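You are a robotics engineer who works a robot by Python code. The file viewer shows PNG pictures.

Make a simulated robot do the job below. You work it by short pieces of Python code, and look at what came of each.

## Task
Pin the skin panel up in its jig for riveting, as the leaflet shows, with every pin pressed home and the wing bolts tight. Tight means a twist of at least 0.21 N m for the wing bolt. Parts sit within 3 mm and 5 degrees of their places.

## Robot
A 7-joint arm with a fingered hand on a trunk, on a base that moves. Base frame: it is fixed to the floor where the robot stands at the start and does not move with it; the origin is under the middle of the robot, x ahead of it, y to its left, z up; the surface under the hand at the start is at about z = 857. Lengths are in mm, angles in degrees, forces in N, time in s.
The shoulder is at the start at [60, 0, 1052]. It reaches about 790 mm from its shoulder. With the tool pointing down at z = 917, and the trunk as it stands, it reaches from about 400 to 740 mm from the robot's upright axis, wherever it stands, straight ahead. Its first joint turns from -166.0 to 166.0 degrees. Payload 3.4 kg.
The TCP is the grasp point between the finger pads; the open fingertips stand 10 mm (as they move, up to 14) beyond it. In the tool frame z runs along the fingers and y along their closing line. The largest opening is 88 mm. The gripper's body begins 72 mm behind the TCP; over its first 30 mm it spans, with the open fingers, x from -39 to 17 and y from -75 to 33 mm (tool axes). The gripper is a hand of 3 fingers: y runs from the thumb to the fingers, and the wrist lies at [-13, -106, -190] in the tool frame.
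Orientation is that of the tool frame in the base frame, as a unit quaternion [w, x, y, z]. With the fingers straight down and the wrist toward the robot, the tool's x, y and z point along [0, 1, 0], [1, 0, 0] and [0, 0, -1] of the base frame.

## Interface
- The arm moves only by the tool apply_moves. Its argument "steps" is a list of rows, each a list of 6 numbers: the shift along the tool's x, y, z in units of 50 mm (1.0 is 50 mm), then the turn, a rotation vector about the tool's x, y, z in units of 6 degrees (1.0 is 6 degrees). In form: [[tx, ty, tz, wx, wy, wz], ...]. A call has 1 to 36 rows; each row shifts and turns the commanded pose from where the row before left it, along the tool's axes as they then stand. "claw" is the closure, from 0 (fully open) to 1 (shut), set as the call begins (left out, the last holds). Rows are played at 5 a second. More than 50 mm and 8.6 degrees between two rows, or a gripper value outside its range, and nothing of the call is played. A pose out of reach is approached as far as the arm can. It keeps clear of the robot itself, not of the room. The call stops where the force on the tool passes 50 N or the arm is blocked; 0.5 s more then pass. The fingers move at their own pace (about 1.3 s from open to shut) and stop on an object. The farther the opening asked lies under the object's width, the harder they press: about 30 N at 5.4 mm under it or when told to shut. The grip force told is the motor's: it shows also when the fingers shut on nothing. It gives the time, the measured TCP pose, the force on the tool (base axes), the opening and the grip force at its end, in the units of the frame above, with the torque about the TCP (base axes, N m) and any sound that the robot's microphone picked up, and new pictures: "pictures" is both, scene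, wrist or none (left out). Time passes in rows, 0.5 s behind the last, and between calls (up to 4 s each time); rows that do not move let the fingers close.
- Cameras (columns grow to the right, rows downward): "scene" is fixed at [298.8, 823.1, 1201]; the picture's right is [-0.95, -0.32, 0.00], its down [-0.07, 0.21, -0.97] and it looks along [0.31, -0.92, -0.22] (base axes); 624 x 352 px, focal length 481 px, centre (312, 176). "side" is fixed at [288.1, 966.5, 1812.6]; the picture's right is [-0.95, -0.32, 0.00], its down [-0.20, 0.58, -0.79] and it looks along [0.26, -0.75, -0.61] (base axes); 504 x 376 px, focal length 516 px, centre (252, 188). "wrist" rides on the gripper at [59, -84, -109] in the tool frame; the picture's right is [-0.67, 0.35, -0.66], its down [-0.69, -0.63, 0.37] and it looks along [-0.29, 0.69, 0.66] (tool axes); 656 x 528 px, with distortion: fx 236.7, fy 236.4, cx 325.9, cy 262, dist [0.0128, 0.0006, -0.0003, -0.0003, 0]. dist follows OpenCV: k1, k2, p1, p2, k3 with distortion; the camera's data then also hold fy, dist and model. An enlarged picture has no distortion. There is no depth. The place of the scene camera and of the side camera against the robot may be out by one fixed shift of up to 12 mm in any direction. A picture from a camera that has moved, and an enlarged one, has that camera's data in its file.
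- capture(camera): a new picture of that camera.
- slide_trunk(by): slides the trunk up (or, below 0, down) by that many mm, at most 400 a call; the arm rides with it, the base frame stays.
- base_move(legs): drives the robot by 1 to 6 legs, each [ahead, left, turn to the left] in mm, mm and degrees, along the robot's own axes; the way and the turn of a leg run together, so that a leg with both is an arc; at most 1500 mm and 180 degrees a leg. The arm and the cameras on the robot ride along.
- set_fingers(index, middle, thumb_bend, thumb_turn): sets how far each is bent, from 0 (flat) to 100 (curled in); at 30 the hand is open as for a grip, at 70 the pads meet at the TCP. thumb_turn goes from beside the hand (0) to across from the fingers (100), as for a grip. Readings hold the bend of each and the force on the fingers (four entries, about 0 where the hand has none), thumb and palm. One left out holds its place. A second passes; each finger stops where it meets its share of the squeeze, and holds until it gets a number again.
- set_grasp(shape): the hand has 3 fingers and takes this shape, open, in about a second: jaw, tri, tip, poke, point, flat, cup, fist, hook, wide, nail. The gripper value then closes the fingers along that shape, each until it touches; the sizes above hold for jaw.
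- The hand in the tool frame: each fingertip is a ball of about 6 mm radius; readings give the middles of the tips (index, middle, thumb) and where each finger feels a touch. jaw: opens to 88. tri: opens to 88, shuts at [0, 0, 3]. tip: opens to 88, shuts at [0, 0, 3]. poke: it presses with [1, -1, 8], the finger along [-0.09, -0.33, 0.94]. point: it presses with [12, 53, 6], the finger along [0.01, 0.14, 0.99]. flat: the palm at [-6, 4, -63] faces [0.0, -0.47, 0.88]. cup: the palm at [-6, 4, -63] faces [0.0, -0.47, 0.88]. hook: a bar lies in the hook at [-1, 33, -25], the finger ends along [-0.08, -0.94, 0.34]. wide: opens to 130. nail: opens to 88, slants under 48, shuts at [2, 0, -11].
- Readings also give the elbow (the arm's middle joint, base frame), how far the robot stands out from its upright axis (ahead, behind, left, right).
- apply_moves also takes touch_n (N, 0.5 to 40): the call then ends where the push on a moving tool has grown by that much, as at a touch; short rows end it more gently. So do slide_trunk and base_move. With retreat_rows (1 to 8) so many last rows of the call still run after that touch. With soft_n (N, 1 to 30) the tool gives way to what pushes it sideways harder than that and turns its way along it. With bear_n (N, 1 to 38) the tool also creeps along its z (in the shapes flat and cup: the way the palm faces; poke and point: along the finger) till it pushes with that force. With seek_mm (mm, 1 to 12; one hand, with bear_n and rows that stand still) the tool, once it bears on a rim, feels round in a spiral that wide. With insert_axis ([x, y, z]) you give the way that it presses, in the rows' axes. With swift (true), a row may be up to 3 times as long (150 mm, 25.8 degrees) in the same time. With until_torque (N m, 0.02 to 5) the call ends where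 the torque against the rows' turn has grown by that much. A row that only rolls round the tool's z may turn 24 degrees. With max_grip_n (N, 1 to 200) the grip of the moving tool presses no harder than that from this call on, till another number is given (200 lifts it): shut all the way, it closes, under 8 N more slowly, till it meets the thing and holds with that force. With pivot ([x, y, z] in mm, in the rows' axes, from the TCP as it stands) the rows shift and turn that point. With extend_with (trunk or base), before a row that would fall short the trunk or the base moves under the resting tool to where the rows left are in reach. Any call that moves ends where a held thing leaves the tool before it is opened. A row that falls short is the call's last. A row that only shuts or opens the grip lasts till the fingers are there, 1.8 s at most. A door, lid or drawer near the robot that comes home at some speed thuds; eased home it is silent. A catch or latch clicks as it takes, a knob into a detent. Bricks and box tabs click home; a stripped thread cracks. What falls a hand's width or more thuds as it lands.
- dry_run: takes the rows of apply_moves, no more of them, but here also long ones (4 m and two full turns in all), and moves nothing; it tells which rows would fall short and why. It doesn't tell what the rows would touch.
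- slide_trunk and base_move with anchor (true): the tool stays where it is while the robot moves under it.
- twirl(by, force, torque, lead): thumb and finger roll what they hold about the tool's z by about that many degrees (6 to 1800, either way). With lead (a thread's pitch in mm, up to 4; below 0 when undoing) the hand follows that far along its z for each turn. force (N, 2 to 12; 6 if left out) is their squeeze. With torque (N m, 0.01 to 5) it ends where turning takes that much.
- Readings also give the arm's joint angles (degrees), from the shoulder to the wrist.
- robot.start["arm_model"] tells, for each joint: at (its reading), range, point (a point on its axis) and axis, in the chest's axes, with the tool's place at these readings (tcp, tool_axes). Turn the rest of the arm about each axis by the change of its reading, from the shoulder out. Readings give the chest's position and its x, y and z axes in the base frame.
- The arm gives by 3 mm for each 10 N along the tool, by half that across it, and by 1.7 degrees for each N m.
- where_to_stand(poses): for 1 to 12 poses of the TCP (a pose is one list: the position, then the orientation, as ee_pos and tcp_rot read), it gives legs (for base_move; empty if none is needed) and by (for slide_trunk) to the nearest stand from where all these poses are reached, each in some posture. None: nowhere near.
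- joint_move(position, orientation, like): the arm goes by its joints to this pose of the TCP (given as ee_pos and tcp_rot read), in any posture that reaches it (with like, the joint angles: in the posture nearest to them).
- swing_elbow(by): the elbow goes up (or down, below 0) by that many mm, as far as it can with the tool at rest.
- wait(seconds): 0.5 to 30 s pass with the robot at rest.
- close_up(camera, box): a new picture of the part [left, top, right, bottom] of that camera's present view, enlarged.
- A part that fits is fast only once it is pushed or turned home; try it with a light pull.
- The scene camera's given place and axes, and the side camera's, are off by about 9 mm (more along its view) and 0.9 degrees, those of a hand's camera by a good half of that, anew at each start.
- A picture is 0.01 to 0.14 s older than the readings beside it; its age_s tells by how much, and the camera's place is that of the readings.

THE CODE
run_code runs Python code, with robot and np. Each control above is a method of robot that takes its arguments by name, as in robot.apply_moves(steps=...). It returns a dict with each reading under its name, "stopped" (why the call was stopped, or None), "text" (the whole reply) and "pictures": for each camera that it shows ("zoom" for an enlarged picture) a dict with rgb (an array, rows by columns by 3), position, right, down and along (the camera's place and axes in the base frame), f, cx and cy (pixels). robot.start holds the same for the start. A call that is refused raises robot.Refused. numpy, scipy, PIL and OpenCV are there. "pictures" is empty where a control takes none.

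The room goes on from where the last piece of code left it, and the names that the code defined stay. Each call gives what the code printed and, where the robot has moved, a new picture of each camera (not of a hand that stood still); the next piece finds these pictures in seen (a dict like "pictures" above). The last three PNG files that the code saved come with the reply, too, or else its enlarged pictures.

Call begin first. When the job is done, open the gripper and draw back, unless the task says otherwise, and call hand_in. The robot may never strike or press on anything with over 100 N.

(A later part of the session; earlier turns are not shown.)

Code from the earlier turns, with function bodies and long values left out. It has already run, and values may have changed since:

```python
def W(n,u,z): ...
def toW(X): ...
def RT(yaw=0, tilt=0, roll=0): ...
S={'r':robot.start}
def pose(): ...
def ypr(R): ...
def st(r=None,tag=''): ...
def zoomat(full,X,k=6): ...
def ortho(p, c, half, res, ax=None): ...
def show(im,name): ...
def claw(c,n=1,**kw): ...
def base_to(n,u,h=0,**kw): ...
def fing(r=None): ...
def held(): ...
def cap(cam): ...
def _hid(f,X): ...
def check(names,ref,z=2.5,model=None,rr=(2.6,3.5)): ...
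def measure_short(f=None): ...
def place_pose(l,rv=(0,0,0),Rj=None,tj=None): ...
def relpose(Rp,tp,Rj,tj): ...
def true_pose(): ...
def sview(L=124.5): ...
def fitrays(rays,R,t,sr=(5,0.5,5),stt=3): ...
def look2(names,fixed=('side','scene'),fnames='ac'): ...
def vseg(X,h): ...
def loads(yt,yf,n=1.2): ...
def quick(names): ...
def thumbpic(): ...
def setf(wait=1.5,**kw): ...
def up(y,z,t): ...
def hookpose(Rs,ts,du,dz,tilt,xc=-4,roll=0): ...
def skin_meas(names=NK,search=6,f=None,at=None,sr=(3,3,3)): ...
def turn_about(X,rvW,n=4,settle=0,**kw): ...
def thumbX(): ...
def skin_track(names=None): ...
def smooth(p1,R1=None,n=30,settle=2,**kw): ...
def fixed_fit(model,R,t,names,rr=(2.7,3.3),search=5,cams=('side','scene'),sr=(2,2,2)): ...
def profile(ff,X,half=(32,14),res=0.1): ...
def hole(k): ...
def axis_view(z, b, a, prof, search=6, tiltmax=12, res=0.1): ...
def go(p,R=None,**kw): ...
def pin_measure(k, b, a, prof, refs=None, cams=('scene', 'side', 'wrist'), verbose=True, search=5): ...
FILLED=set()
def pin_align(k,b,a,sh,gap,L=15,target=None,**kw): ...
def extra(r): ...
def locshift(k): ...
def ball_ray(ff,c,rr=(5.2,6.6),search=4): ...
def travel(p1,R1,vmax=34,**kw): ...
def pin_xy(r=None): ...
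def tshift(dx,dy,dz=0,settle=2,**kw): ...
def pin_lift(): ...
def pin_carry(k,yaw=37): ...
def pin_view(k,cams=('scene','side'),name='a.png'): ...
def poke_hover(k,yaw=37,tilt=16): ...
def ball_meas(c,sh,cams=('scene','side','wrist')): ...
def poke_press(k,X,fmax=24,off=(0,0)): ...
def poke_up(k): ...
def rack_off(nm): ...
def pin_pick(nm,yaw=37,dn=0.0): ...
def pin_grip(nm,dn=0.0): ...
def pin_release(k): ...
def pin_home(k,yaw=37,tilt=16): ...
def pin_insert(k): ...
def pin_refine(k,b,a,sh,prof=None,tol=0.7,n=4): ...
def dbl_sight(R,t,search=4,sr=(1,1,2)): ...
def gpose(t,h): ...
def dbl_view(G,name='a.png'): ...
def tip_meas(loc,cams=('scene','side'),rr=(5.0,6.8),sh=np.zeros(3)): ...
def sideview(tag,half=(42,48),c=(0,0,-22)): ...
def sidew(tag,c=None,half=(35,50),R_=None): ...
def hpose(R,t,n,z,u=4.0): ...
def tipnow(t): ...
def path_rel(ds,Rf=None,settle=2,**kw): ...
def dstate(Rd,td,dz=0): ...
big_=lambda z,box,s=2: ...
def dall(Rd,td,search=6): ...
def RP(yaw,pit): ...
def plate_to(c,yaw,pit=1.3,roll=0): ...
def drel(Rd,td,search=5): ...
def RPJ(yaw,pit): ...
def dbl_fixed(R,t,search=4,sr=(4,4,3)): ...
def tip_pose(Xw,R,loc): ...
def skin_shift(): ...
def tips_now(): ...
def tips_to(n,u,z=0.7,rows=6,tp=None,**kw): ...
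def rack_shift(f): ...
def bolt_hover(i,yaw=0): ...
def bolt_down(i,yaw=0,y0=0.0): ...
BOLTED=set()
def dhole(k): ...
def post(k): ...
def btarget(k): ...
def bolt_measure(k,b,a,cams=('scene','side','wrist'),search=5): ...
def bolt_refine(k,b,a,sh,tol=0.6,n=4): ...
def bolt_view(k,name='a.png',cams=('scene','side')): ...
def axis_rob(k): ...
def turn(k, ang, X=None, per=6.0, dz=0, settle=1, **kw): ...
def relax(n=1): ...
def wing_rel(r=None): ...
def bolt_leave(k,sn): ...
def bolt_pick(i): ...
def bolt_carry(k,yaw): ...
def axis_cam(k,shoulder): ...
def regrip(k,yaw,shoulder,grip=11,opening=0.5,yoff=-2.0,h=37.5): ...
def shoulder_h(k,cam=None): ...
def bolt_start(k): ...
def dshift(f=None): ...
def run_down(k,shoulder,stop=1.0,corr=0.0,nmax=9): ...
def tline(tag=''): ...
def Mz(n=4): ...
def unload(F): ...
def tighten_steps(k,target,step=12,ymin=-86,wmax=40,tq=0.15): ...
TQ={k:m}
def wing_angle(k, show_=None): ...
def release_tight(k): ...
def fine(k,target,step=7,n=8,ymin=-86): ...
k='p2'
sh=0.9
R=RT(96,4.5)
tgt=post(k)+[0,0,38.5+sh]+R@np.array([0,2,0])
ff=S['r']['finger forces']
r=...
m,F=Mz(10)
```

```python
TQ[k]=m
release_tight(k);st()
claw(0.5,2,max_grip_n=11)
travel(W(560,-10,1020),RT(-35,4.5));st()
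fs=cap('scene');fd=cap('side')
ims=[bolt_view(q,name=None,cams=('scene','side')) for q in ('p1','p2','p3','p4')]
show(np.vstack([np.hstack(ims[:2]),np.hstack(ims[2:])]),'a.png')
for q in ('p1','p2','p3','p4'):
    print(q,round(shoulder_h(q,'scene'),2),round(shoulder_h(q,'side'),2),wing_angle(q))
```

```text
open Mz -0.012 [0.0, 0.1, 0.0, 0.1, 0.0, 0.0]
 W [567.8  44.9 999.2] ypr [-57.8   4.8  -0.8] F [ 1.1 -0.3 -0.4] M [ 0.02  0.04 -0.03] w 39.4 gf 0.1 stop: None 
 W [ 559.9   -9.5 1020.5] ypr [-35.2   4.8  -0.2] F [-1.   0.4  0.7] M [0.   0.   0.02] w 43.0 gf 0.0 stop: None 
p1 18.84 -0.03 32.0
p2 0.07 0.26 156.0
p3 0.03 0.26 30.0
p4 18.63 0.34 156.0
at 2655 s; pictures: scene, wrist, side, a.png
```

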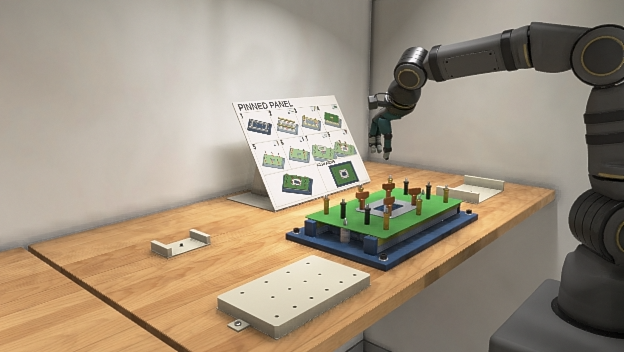

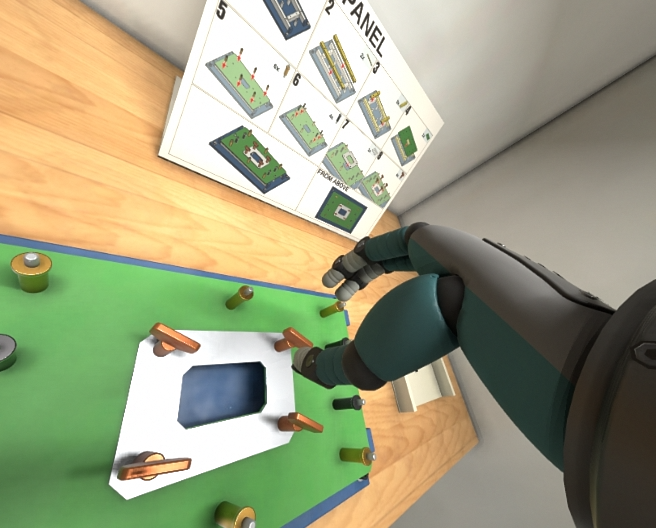

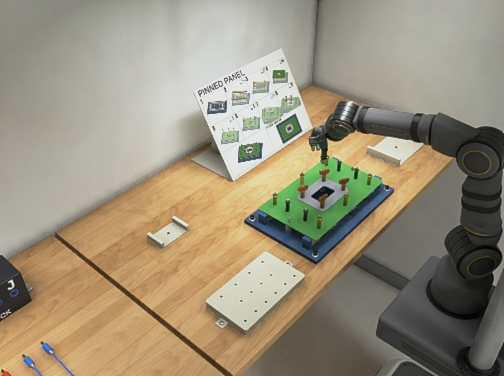

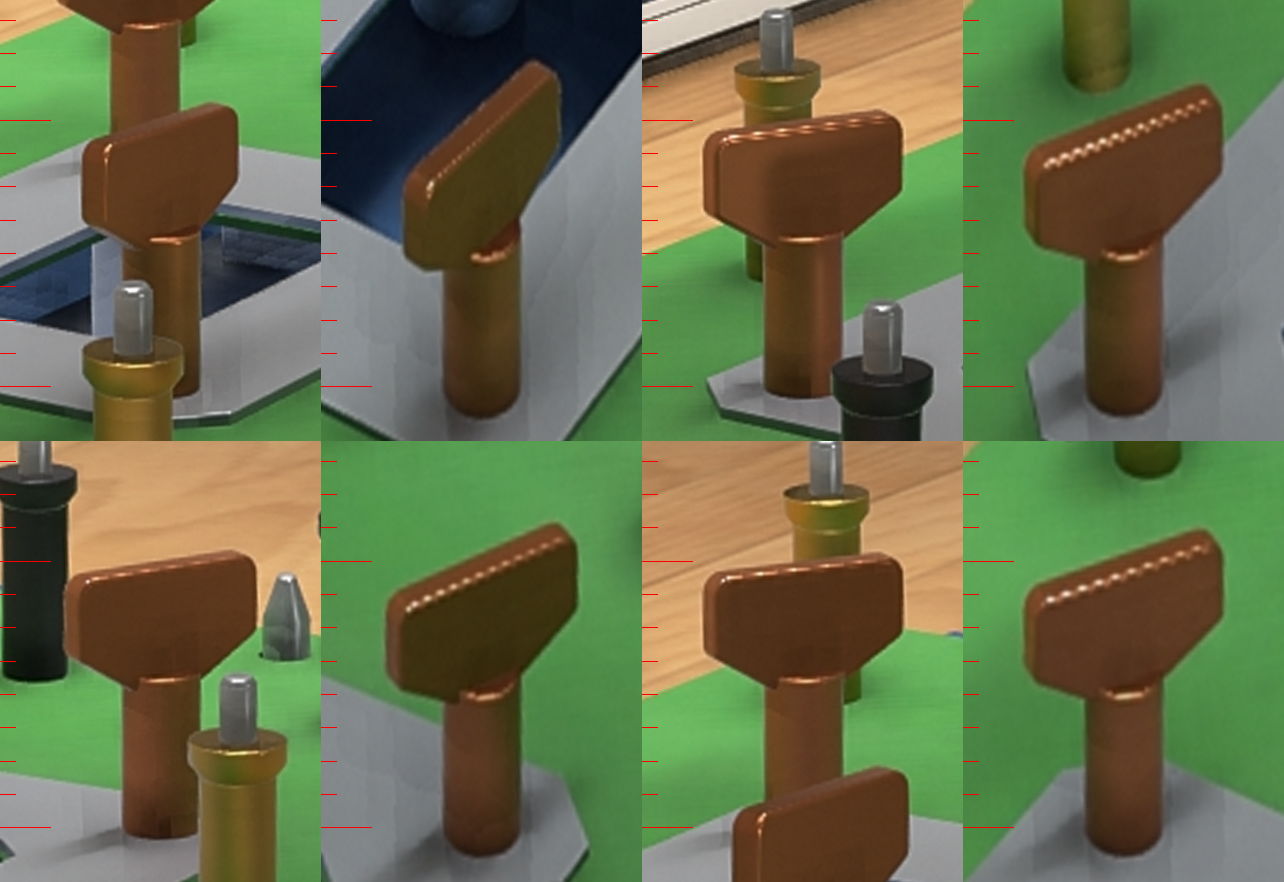

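```python
def wings_top(name='a.png'):
    f=cap('wrist');ims=[]
    for q in ('p1','p2','p3','p4'):
        X=post(q)+[0,0,40.3]
        try:
            z=zoomat(f,X-[0,0,8],4)
            im,_=ortho(z,X,(25,25),0.2,(W(1,0,0),W(0,1,0)))
        except Exception as e:
            im=np.zeros((250,250,3),np.uint8)
        ims.append(im)
    h=min(i.shape[0] for i in ims)
    im=np.hstack([i[:h] for i in ims])
    if name: show(im,name)
    return im
w0=wings_top(None)
travel(W(560,0,1020),RT(0,4.5));st()
base_to(-18,85);st()
k='p1'
travel(post(k)*[1,1,0]+[0,0,1005],RT(0,4.5));st()
w1=wings_top(None)
show(np.vstack([w0,w1]),'a.png')
```

```text
W [ 559.9   -1.2 1020.4] ypr [-0.2  4.5 -0. ] F [-0.6 -0.2  0.3] M [0.05 0.02 0.02] w 43.0 gf 0.0 stop: None 
base [-20.1  88.5  -0.4] None
 W [ 500.5   73.4 1021.6] ypr [-0.3  4.5 -0. ] F [0.4 0.4 0.1] M [ 0.01  0.   -0.04] w 43.0 gf 0.0 stop: None 
 W [ 496.7   46.3 1005.8] ypr [-0.3  4.5 -0. ] F [ 0.1 -0.7 -0.2] M [ 0.01  0.03 -0.01] w 43.0 gf 0.0 stop: None
at 2660 s; pictures: scene, wrist, side, a.png
```

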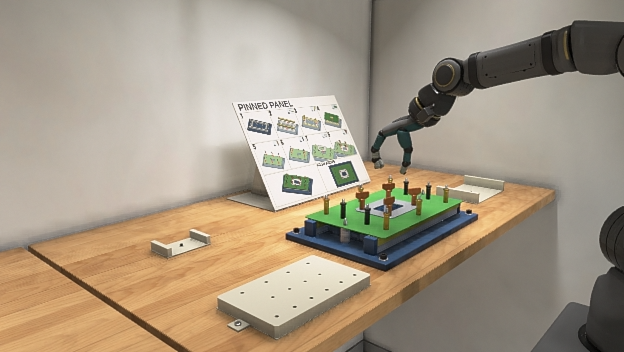

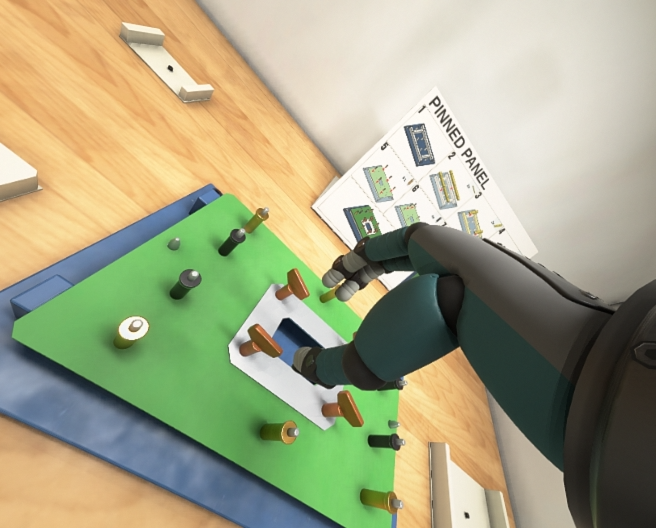

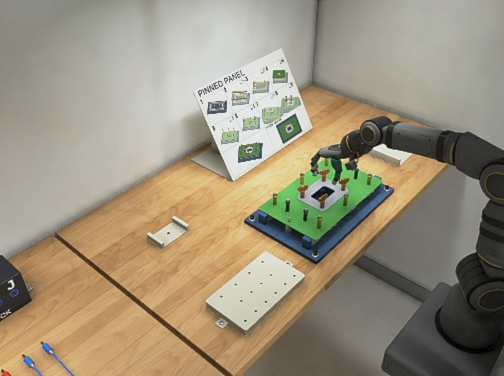

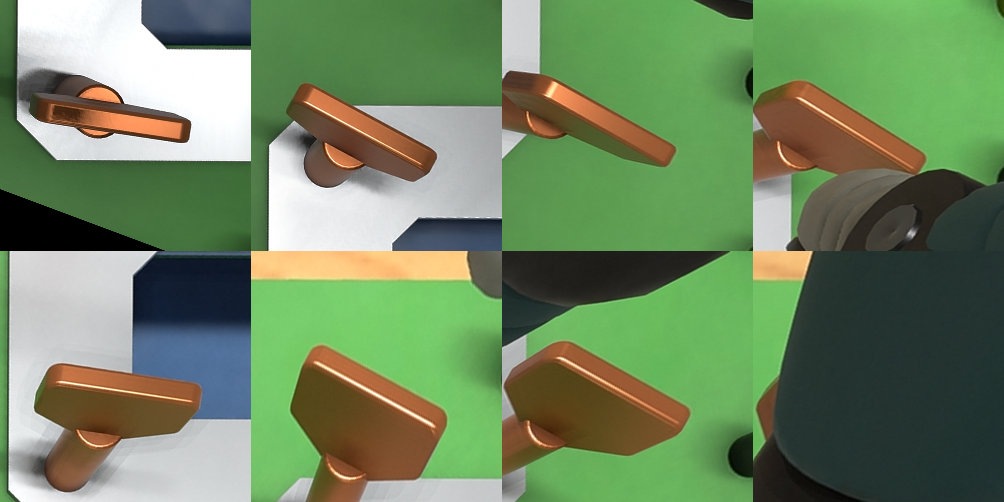

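```python
k='p1';sh=0.0
R=RT(-10,4.5)
tgt=post(k)+[0,0,38.5+sh]+R@np.array([0,2,0])
r=go(tgt+[0,0,25],R);st()
r=go(tgt,R,touch_n=3);st();fing()
if r['stopped']: raise RuntimeError
S['Xax']=axis_cam(k,sh);print(toW(S['Xax']),S['axdbg'])
r=regrip(k,-10,sh,grip=15,h=38.5);relax();fing()
claw(1,2,max_grip_n=19)
S['Xax']=axis_cam(k,sh);print(toW(S['Xax']),S['axdbg']);tline()
m=fine(k,0.265,step=6)
```

```text
W [499.7  49.  966.6] ypr [-9.6  4.3 -0. ] F [0.1 0.  0.1] M [-0.03 -0.    0.01] w 43.0 gf 0.0 stop: None 
 W [500.8  47.1 941. ] ypr [-10.1   4.3  -0. ] F [-0.7  0.4 -0.2] M [ 0.02 -0.04  0.  ] w 43.0 gf 0.1 stop: None 
   tips [[6.8, 27.9, 2.6], [-6.6, 27.4, 3.4], [0.0, -27.6, 1.9]] ff [0.0, 0.1, 0.0, 0.0, 0.1, 0.0] touch None bend [50.0, 50.0, 52.0, 100.0]
[498.14  47.55 902.21] (0.14, -0.6, 0.69, 0.21)
   tips [[7.1, 4.3, 1.5], [-7.2, 4.0, 3.7], [0.3, -7.3, 2.0]] ff [4.3, 6.6, 0.1, 0.0, 13.2, 0.1] touch [[6.4, 1.5, 1.8], [-6.5, 1.4, 2.4], [-0.2, -4.3, 1.9]] bend [71.0, 71.0, 68.0, 100.0]
[498.67  48.32 902.21] (0.86, -0.4, 0.8, 0.21)
 yaw -10.0 Mz 0.024 F [-1.8  2.   0.3] ff [6.3, 8.3, 0.0, 0.1, 17.0, 0.0] wing 1.0 gf 19.0 None
yaw -16.0 Mz 0.036 F [-4.3  1.6  0.1] ff [5.7, 8.6, 19.4] wing 1.0 gf 19.1 None None
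yaw -22.0 Mz 0.059 F [-4.6  0.4 -0.2] ff [4.1, 11.5, 19.7] wing 4.0 gf 18.6 None None
yaw -28.0 Mz 0.179 F [-0.7  0.8  0.1] ff [2.9, 16.9, 20.2] wing 12.0 gf 18.8 None None
yaw -34.0 Mz 0.232 F [ 2.   2.6 -0.2] ff [2.8, 18.1, 19.2] wing 14.0 gf 19.0 None None
yaw -40.0 Mz 0.253 F [-1.   1.1  0.2] ff [2.1, 18.1, 21.2] wing 24.0 gf 18.7 None None
yaw -46.0 Mz 0.254 F [0.7 1.8 0.1] ff [2.0, 18.8, 20.5] wing 24.0 gf 18.9 None None
yaw -52.0 Mz 0.25 F [-0.3 -1.4  0.1] ff [1.7, 18.5, 20.3] wing 22.0 gf 18.7 None None
yaw -57.0 Mz 0.277 F [-1.8  0.5 -0. ] ff [1.3, 19.3, 22.2] wing 25.0 gf 18.9 None None
at 2702 s; pictures: scene, wrist, side, 4672_zoom.png, 4675_zoom.png, 4682_zoom.png
```

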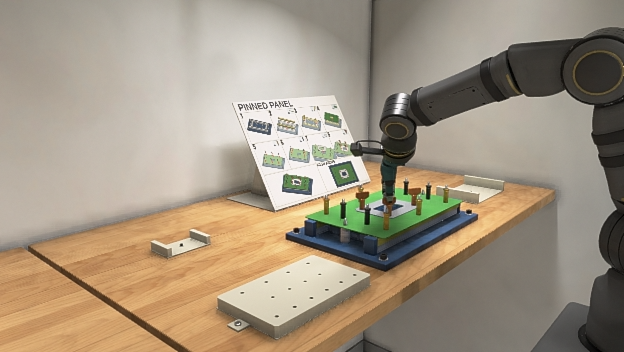

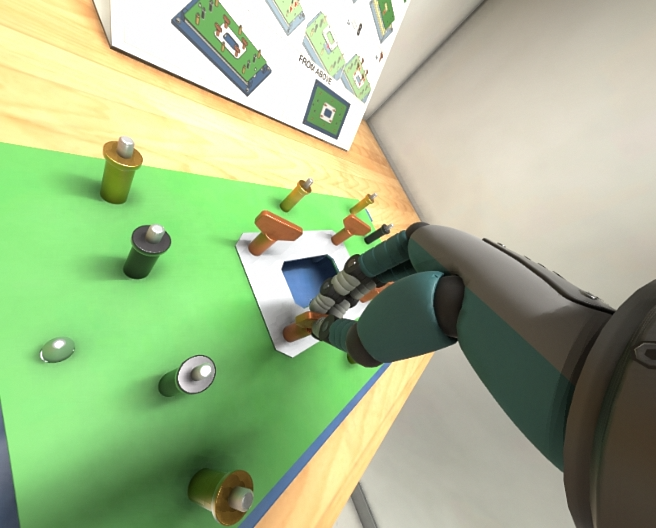

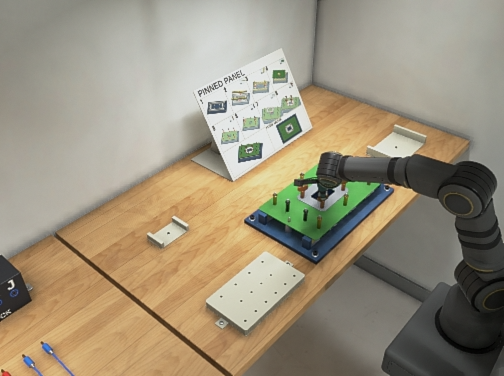

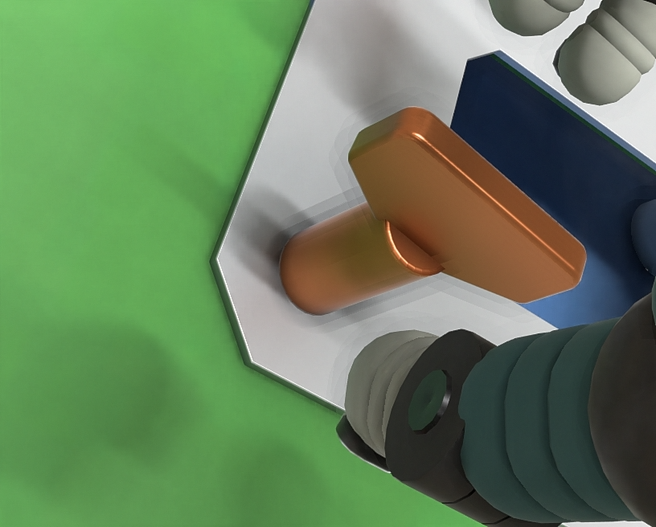

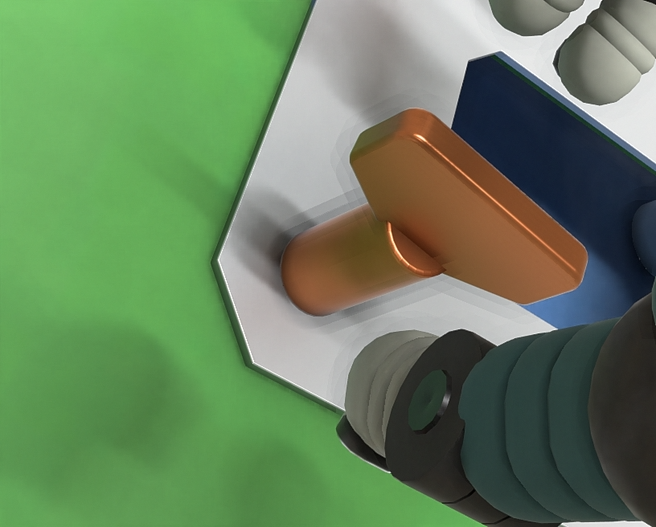

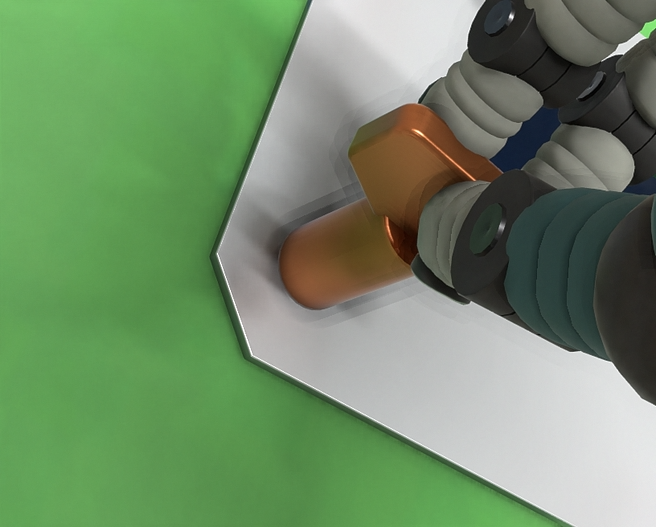

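```python
m,F=Mz(10);print(m,F);TQ[k]=m
release_tight(k);st()
travel(W(520,-10,1060),RT(-35,4.5));st()
w=wings_top(None)
fs=cap('scene');fd=cap('side')
z1=zoomat(fs,W(531.6,-4,900),3);z2=zoomat(fd,W(531.6,-4,900),3.6)
show(z1['rgb'],'b.png');show(z2['rgb'],'c.png');show(w,'a.png')
print(TQ)
```

```text
0.26971973252984466 [-1.63  0.01 -0.06]
open Mz 0.003 [0.0, 0.1, 0.0, 0.1, 0.0, 0.0]
 W [ 498.1   48.6 1001.3] ypr [-57.9   4.6  -0.1] F [-1.   0.1  0.5] M [ 0.    0.   -0.02] w 38.6 gf 0.0 stop: None 
 W [ 520.   -10.3 1058.9] ypr [-35.    4.4  -0.4] F [-0.1 -0.8 -0.2] M [ 0.   -0.01  0.  ] w 38.6 gf 0.1 stop: None 
{'p1': np.float64(0.26971973252984466), 'p3': np.float64(0.2600652203360763), 'p4': np.float64(0.2281915165594142), 'p2': np.float64(0.2844412394616124)}
at 2713 s; pictures: scene, wrist, side, b.png, c.png, a.png
```

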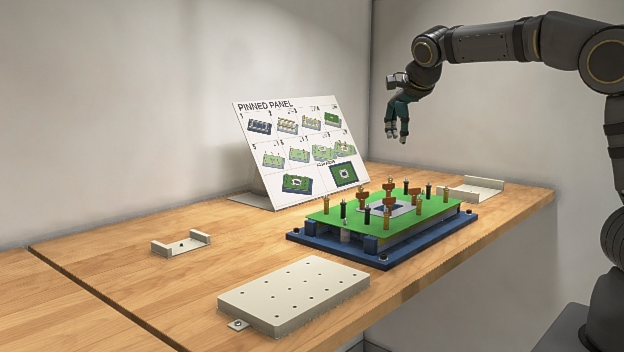

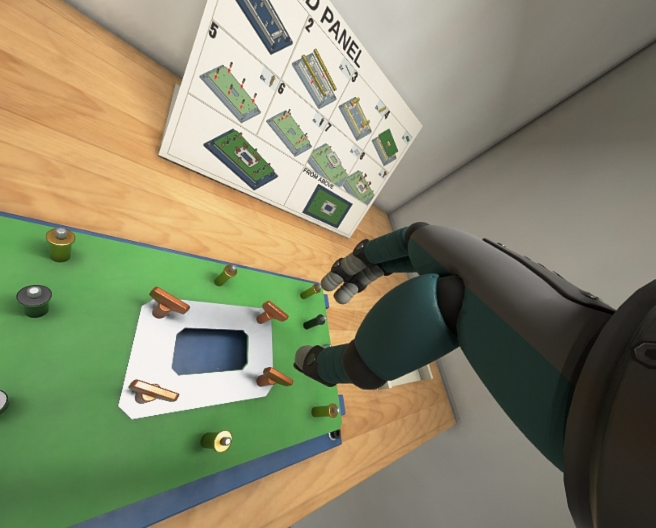

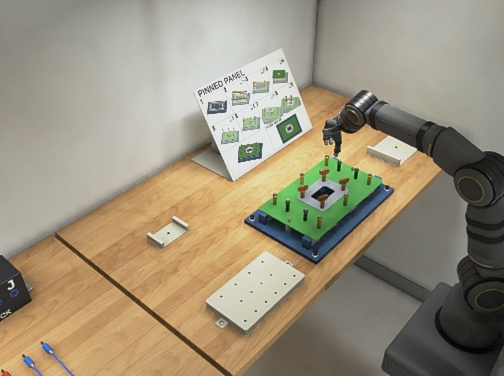

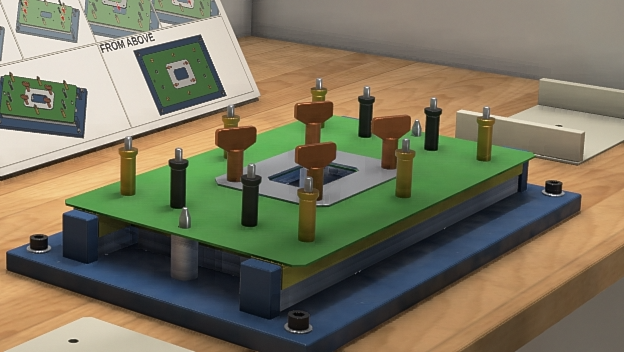

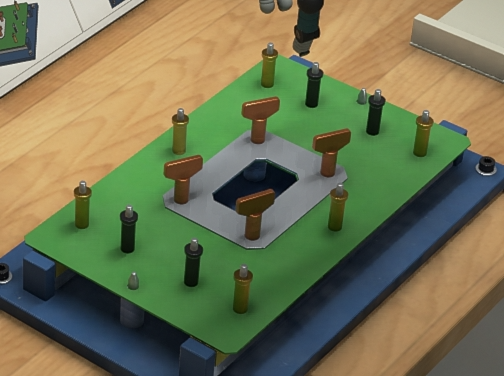

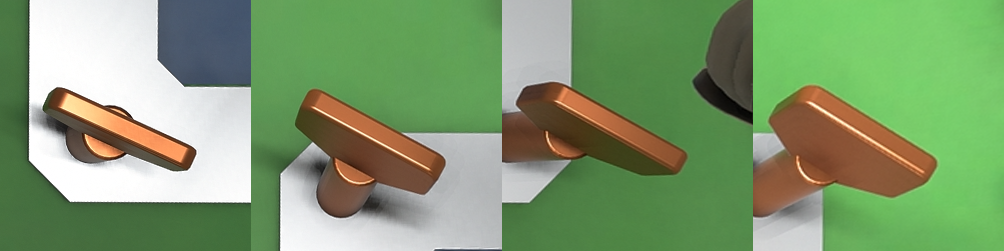

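```python
z=robot.close_up(camera='wrist',box=[150,20,430,245])['pictures']['zoom']['rgb']
z2=robot.close_up(camera='scene',box=[225,90,385,215])['pictures']['zoom']['rgb']
show(z,'b.png');show(z2,'c.png')
print(FILLED,BOLTED)
```

```text
{'B1', 'sR2', 'sL1', 'F1', 'sR1', 'F2', 'F3', 'sL2', 'B3', 'B2'} {'p4', 'p2', 'p3', 'p1'}
at 2713 s; pictures: b.png, c.png
```

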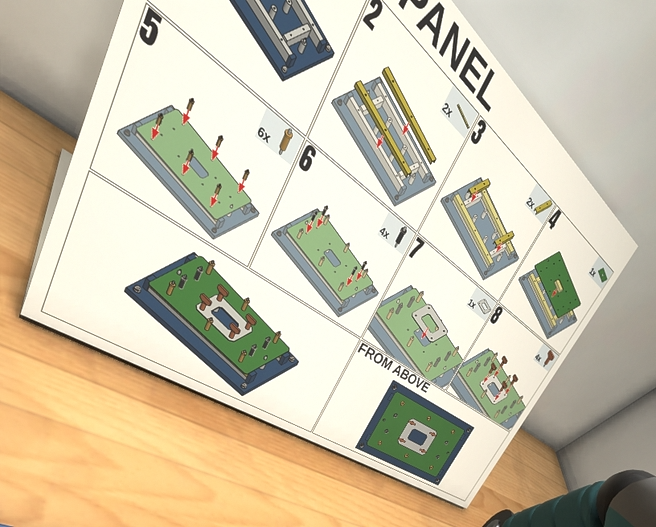

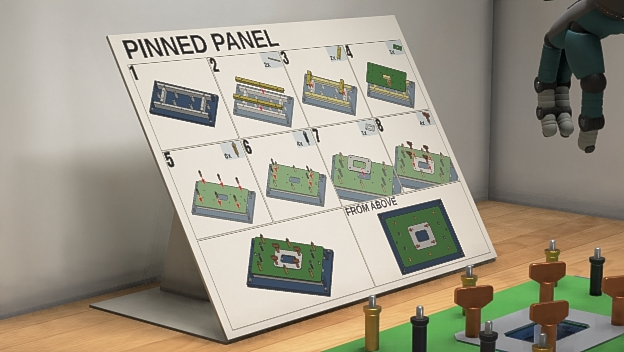

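```python
travel(W(480,20,1090),RT(0,4.5));st()
claw(0.0,4,max_grip_n=200)
base_to(-170,88);st()
fs=cap('scene');fd=cap('side')
ks=sorted(FILLED);print(ks)
a=[pin_view(q,cams=('scene',),name=None) for q in ks]
show(np.vstack([np.hstack(a[:5]),np.hstack(a[5:])]),'a.png')
show(zoomat(fd,W(531.6,-4,900),3.6)['rgb'],'c.png')
```

```text
W [ 480.5   20.3 1090. ] ypr [-0.4  4.6 -0.2] F [ 0.4  1.  -0.5] M [-0.01 -0.01  0.06] w 38.6 gf 0.1 stop: None 
base [-169.6   84.1   -0.7] None
 W [ 330.3   19.7 1091.3] ypr [-0.4  4.6 -0.1] F [-0.3 -0.   0.2] M [-0.    0.01  0.03] w 81.6 gf 0.1 stop: None 
['B1', 'B2', 'B3', 'F1', 'F2', 'F3', 'sL1', 'sL2', 'sR1', 'sR2']
at 2726 s; pictures: scene, wrist, side, a.png, c.png
```

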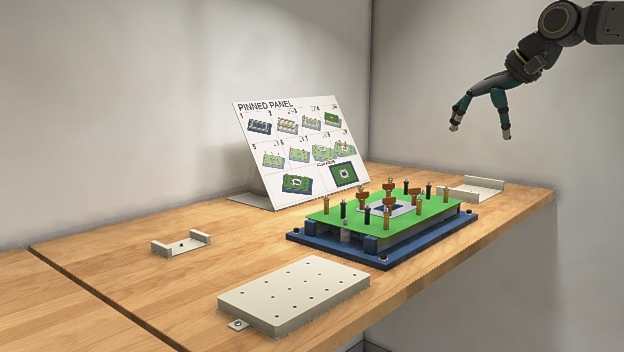

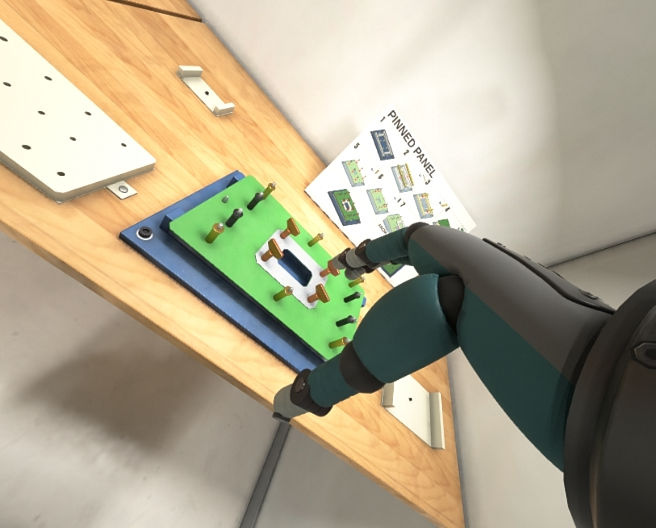

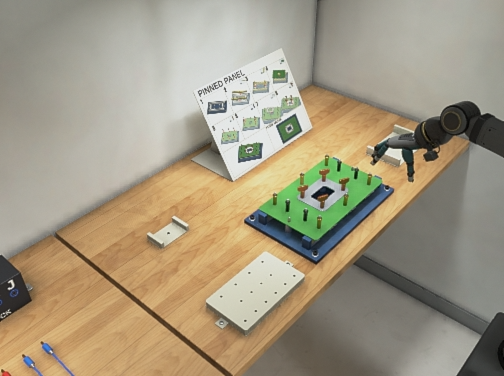

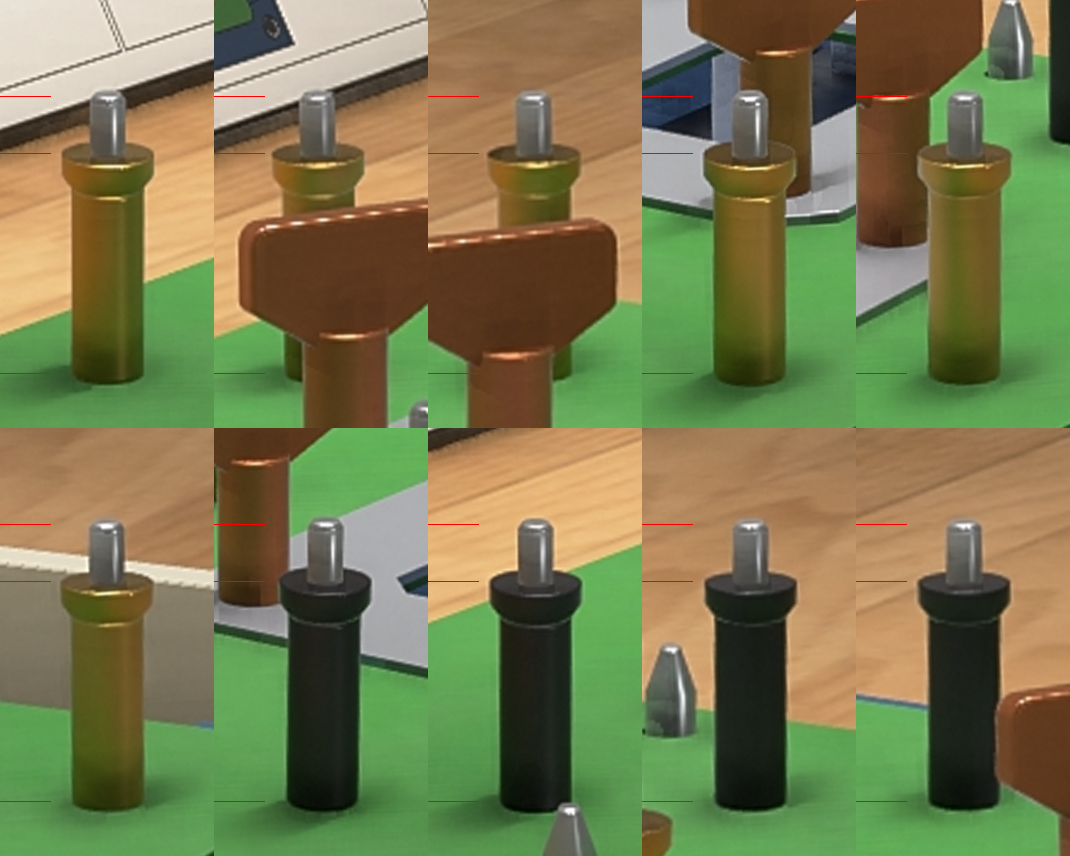

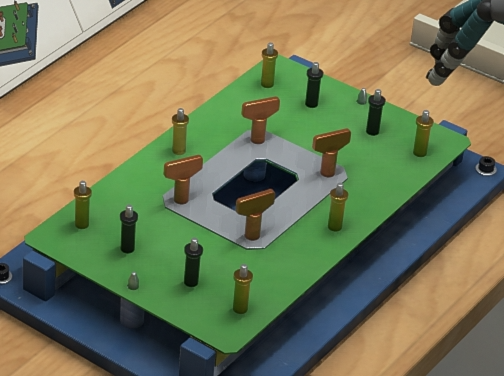

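Request:
hand_in()

```text
Handed in.
```

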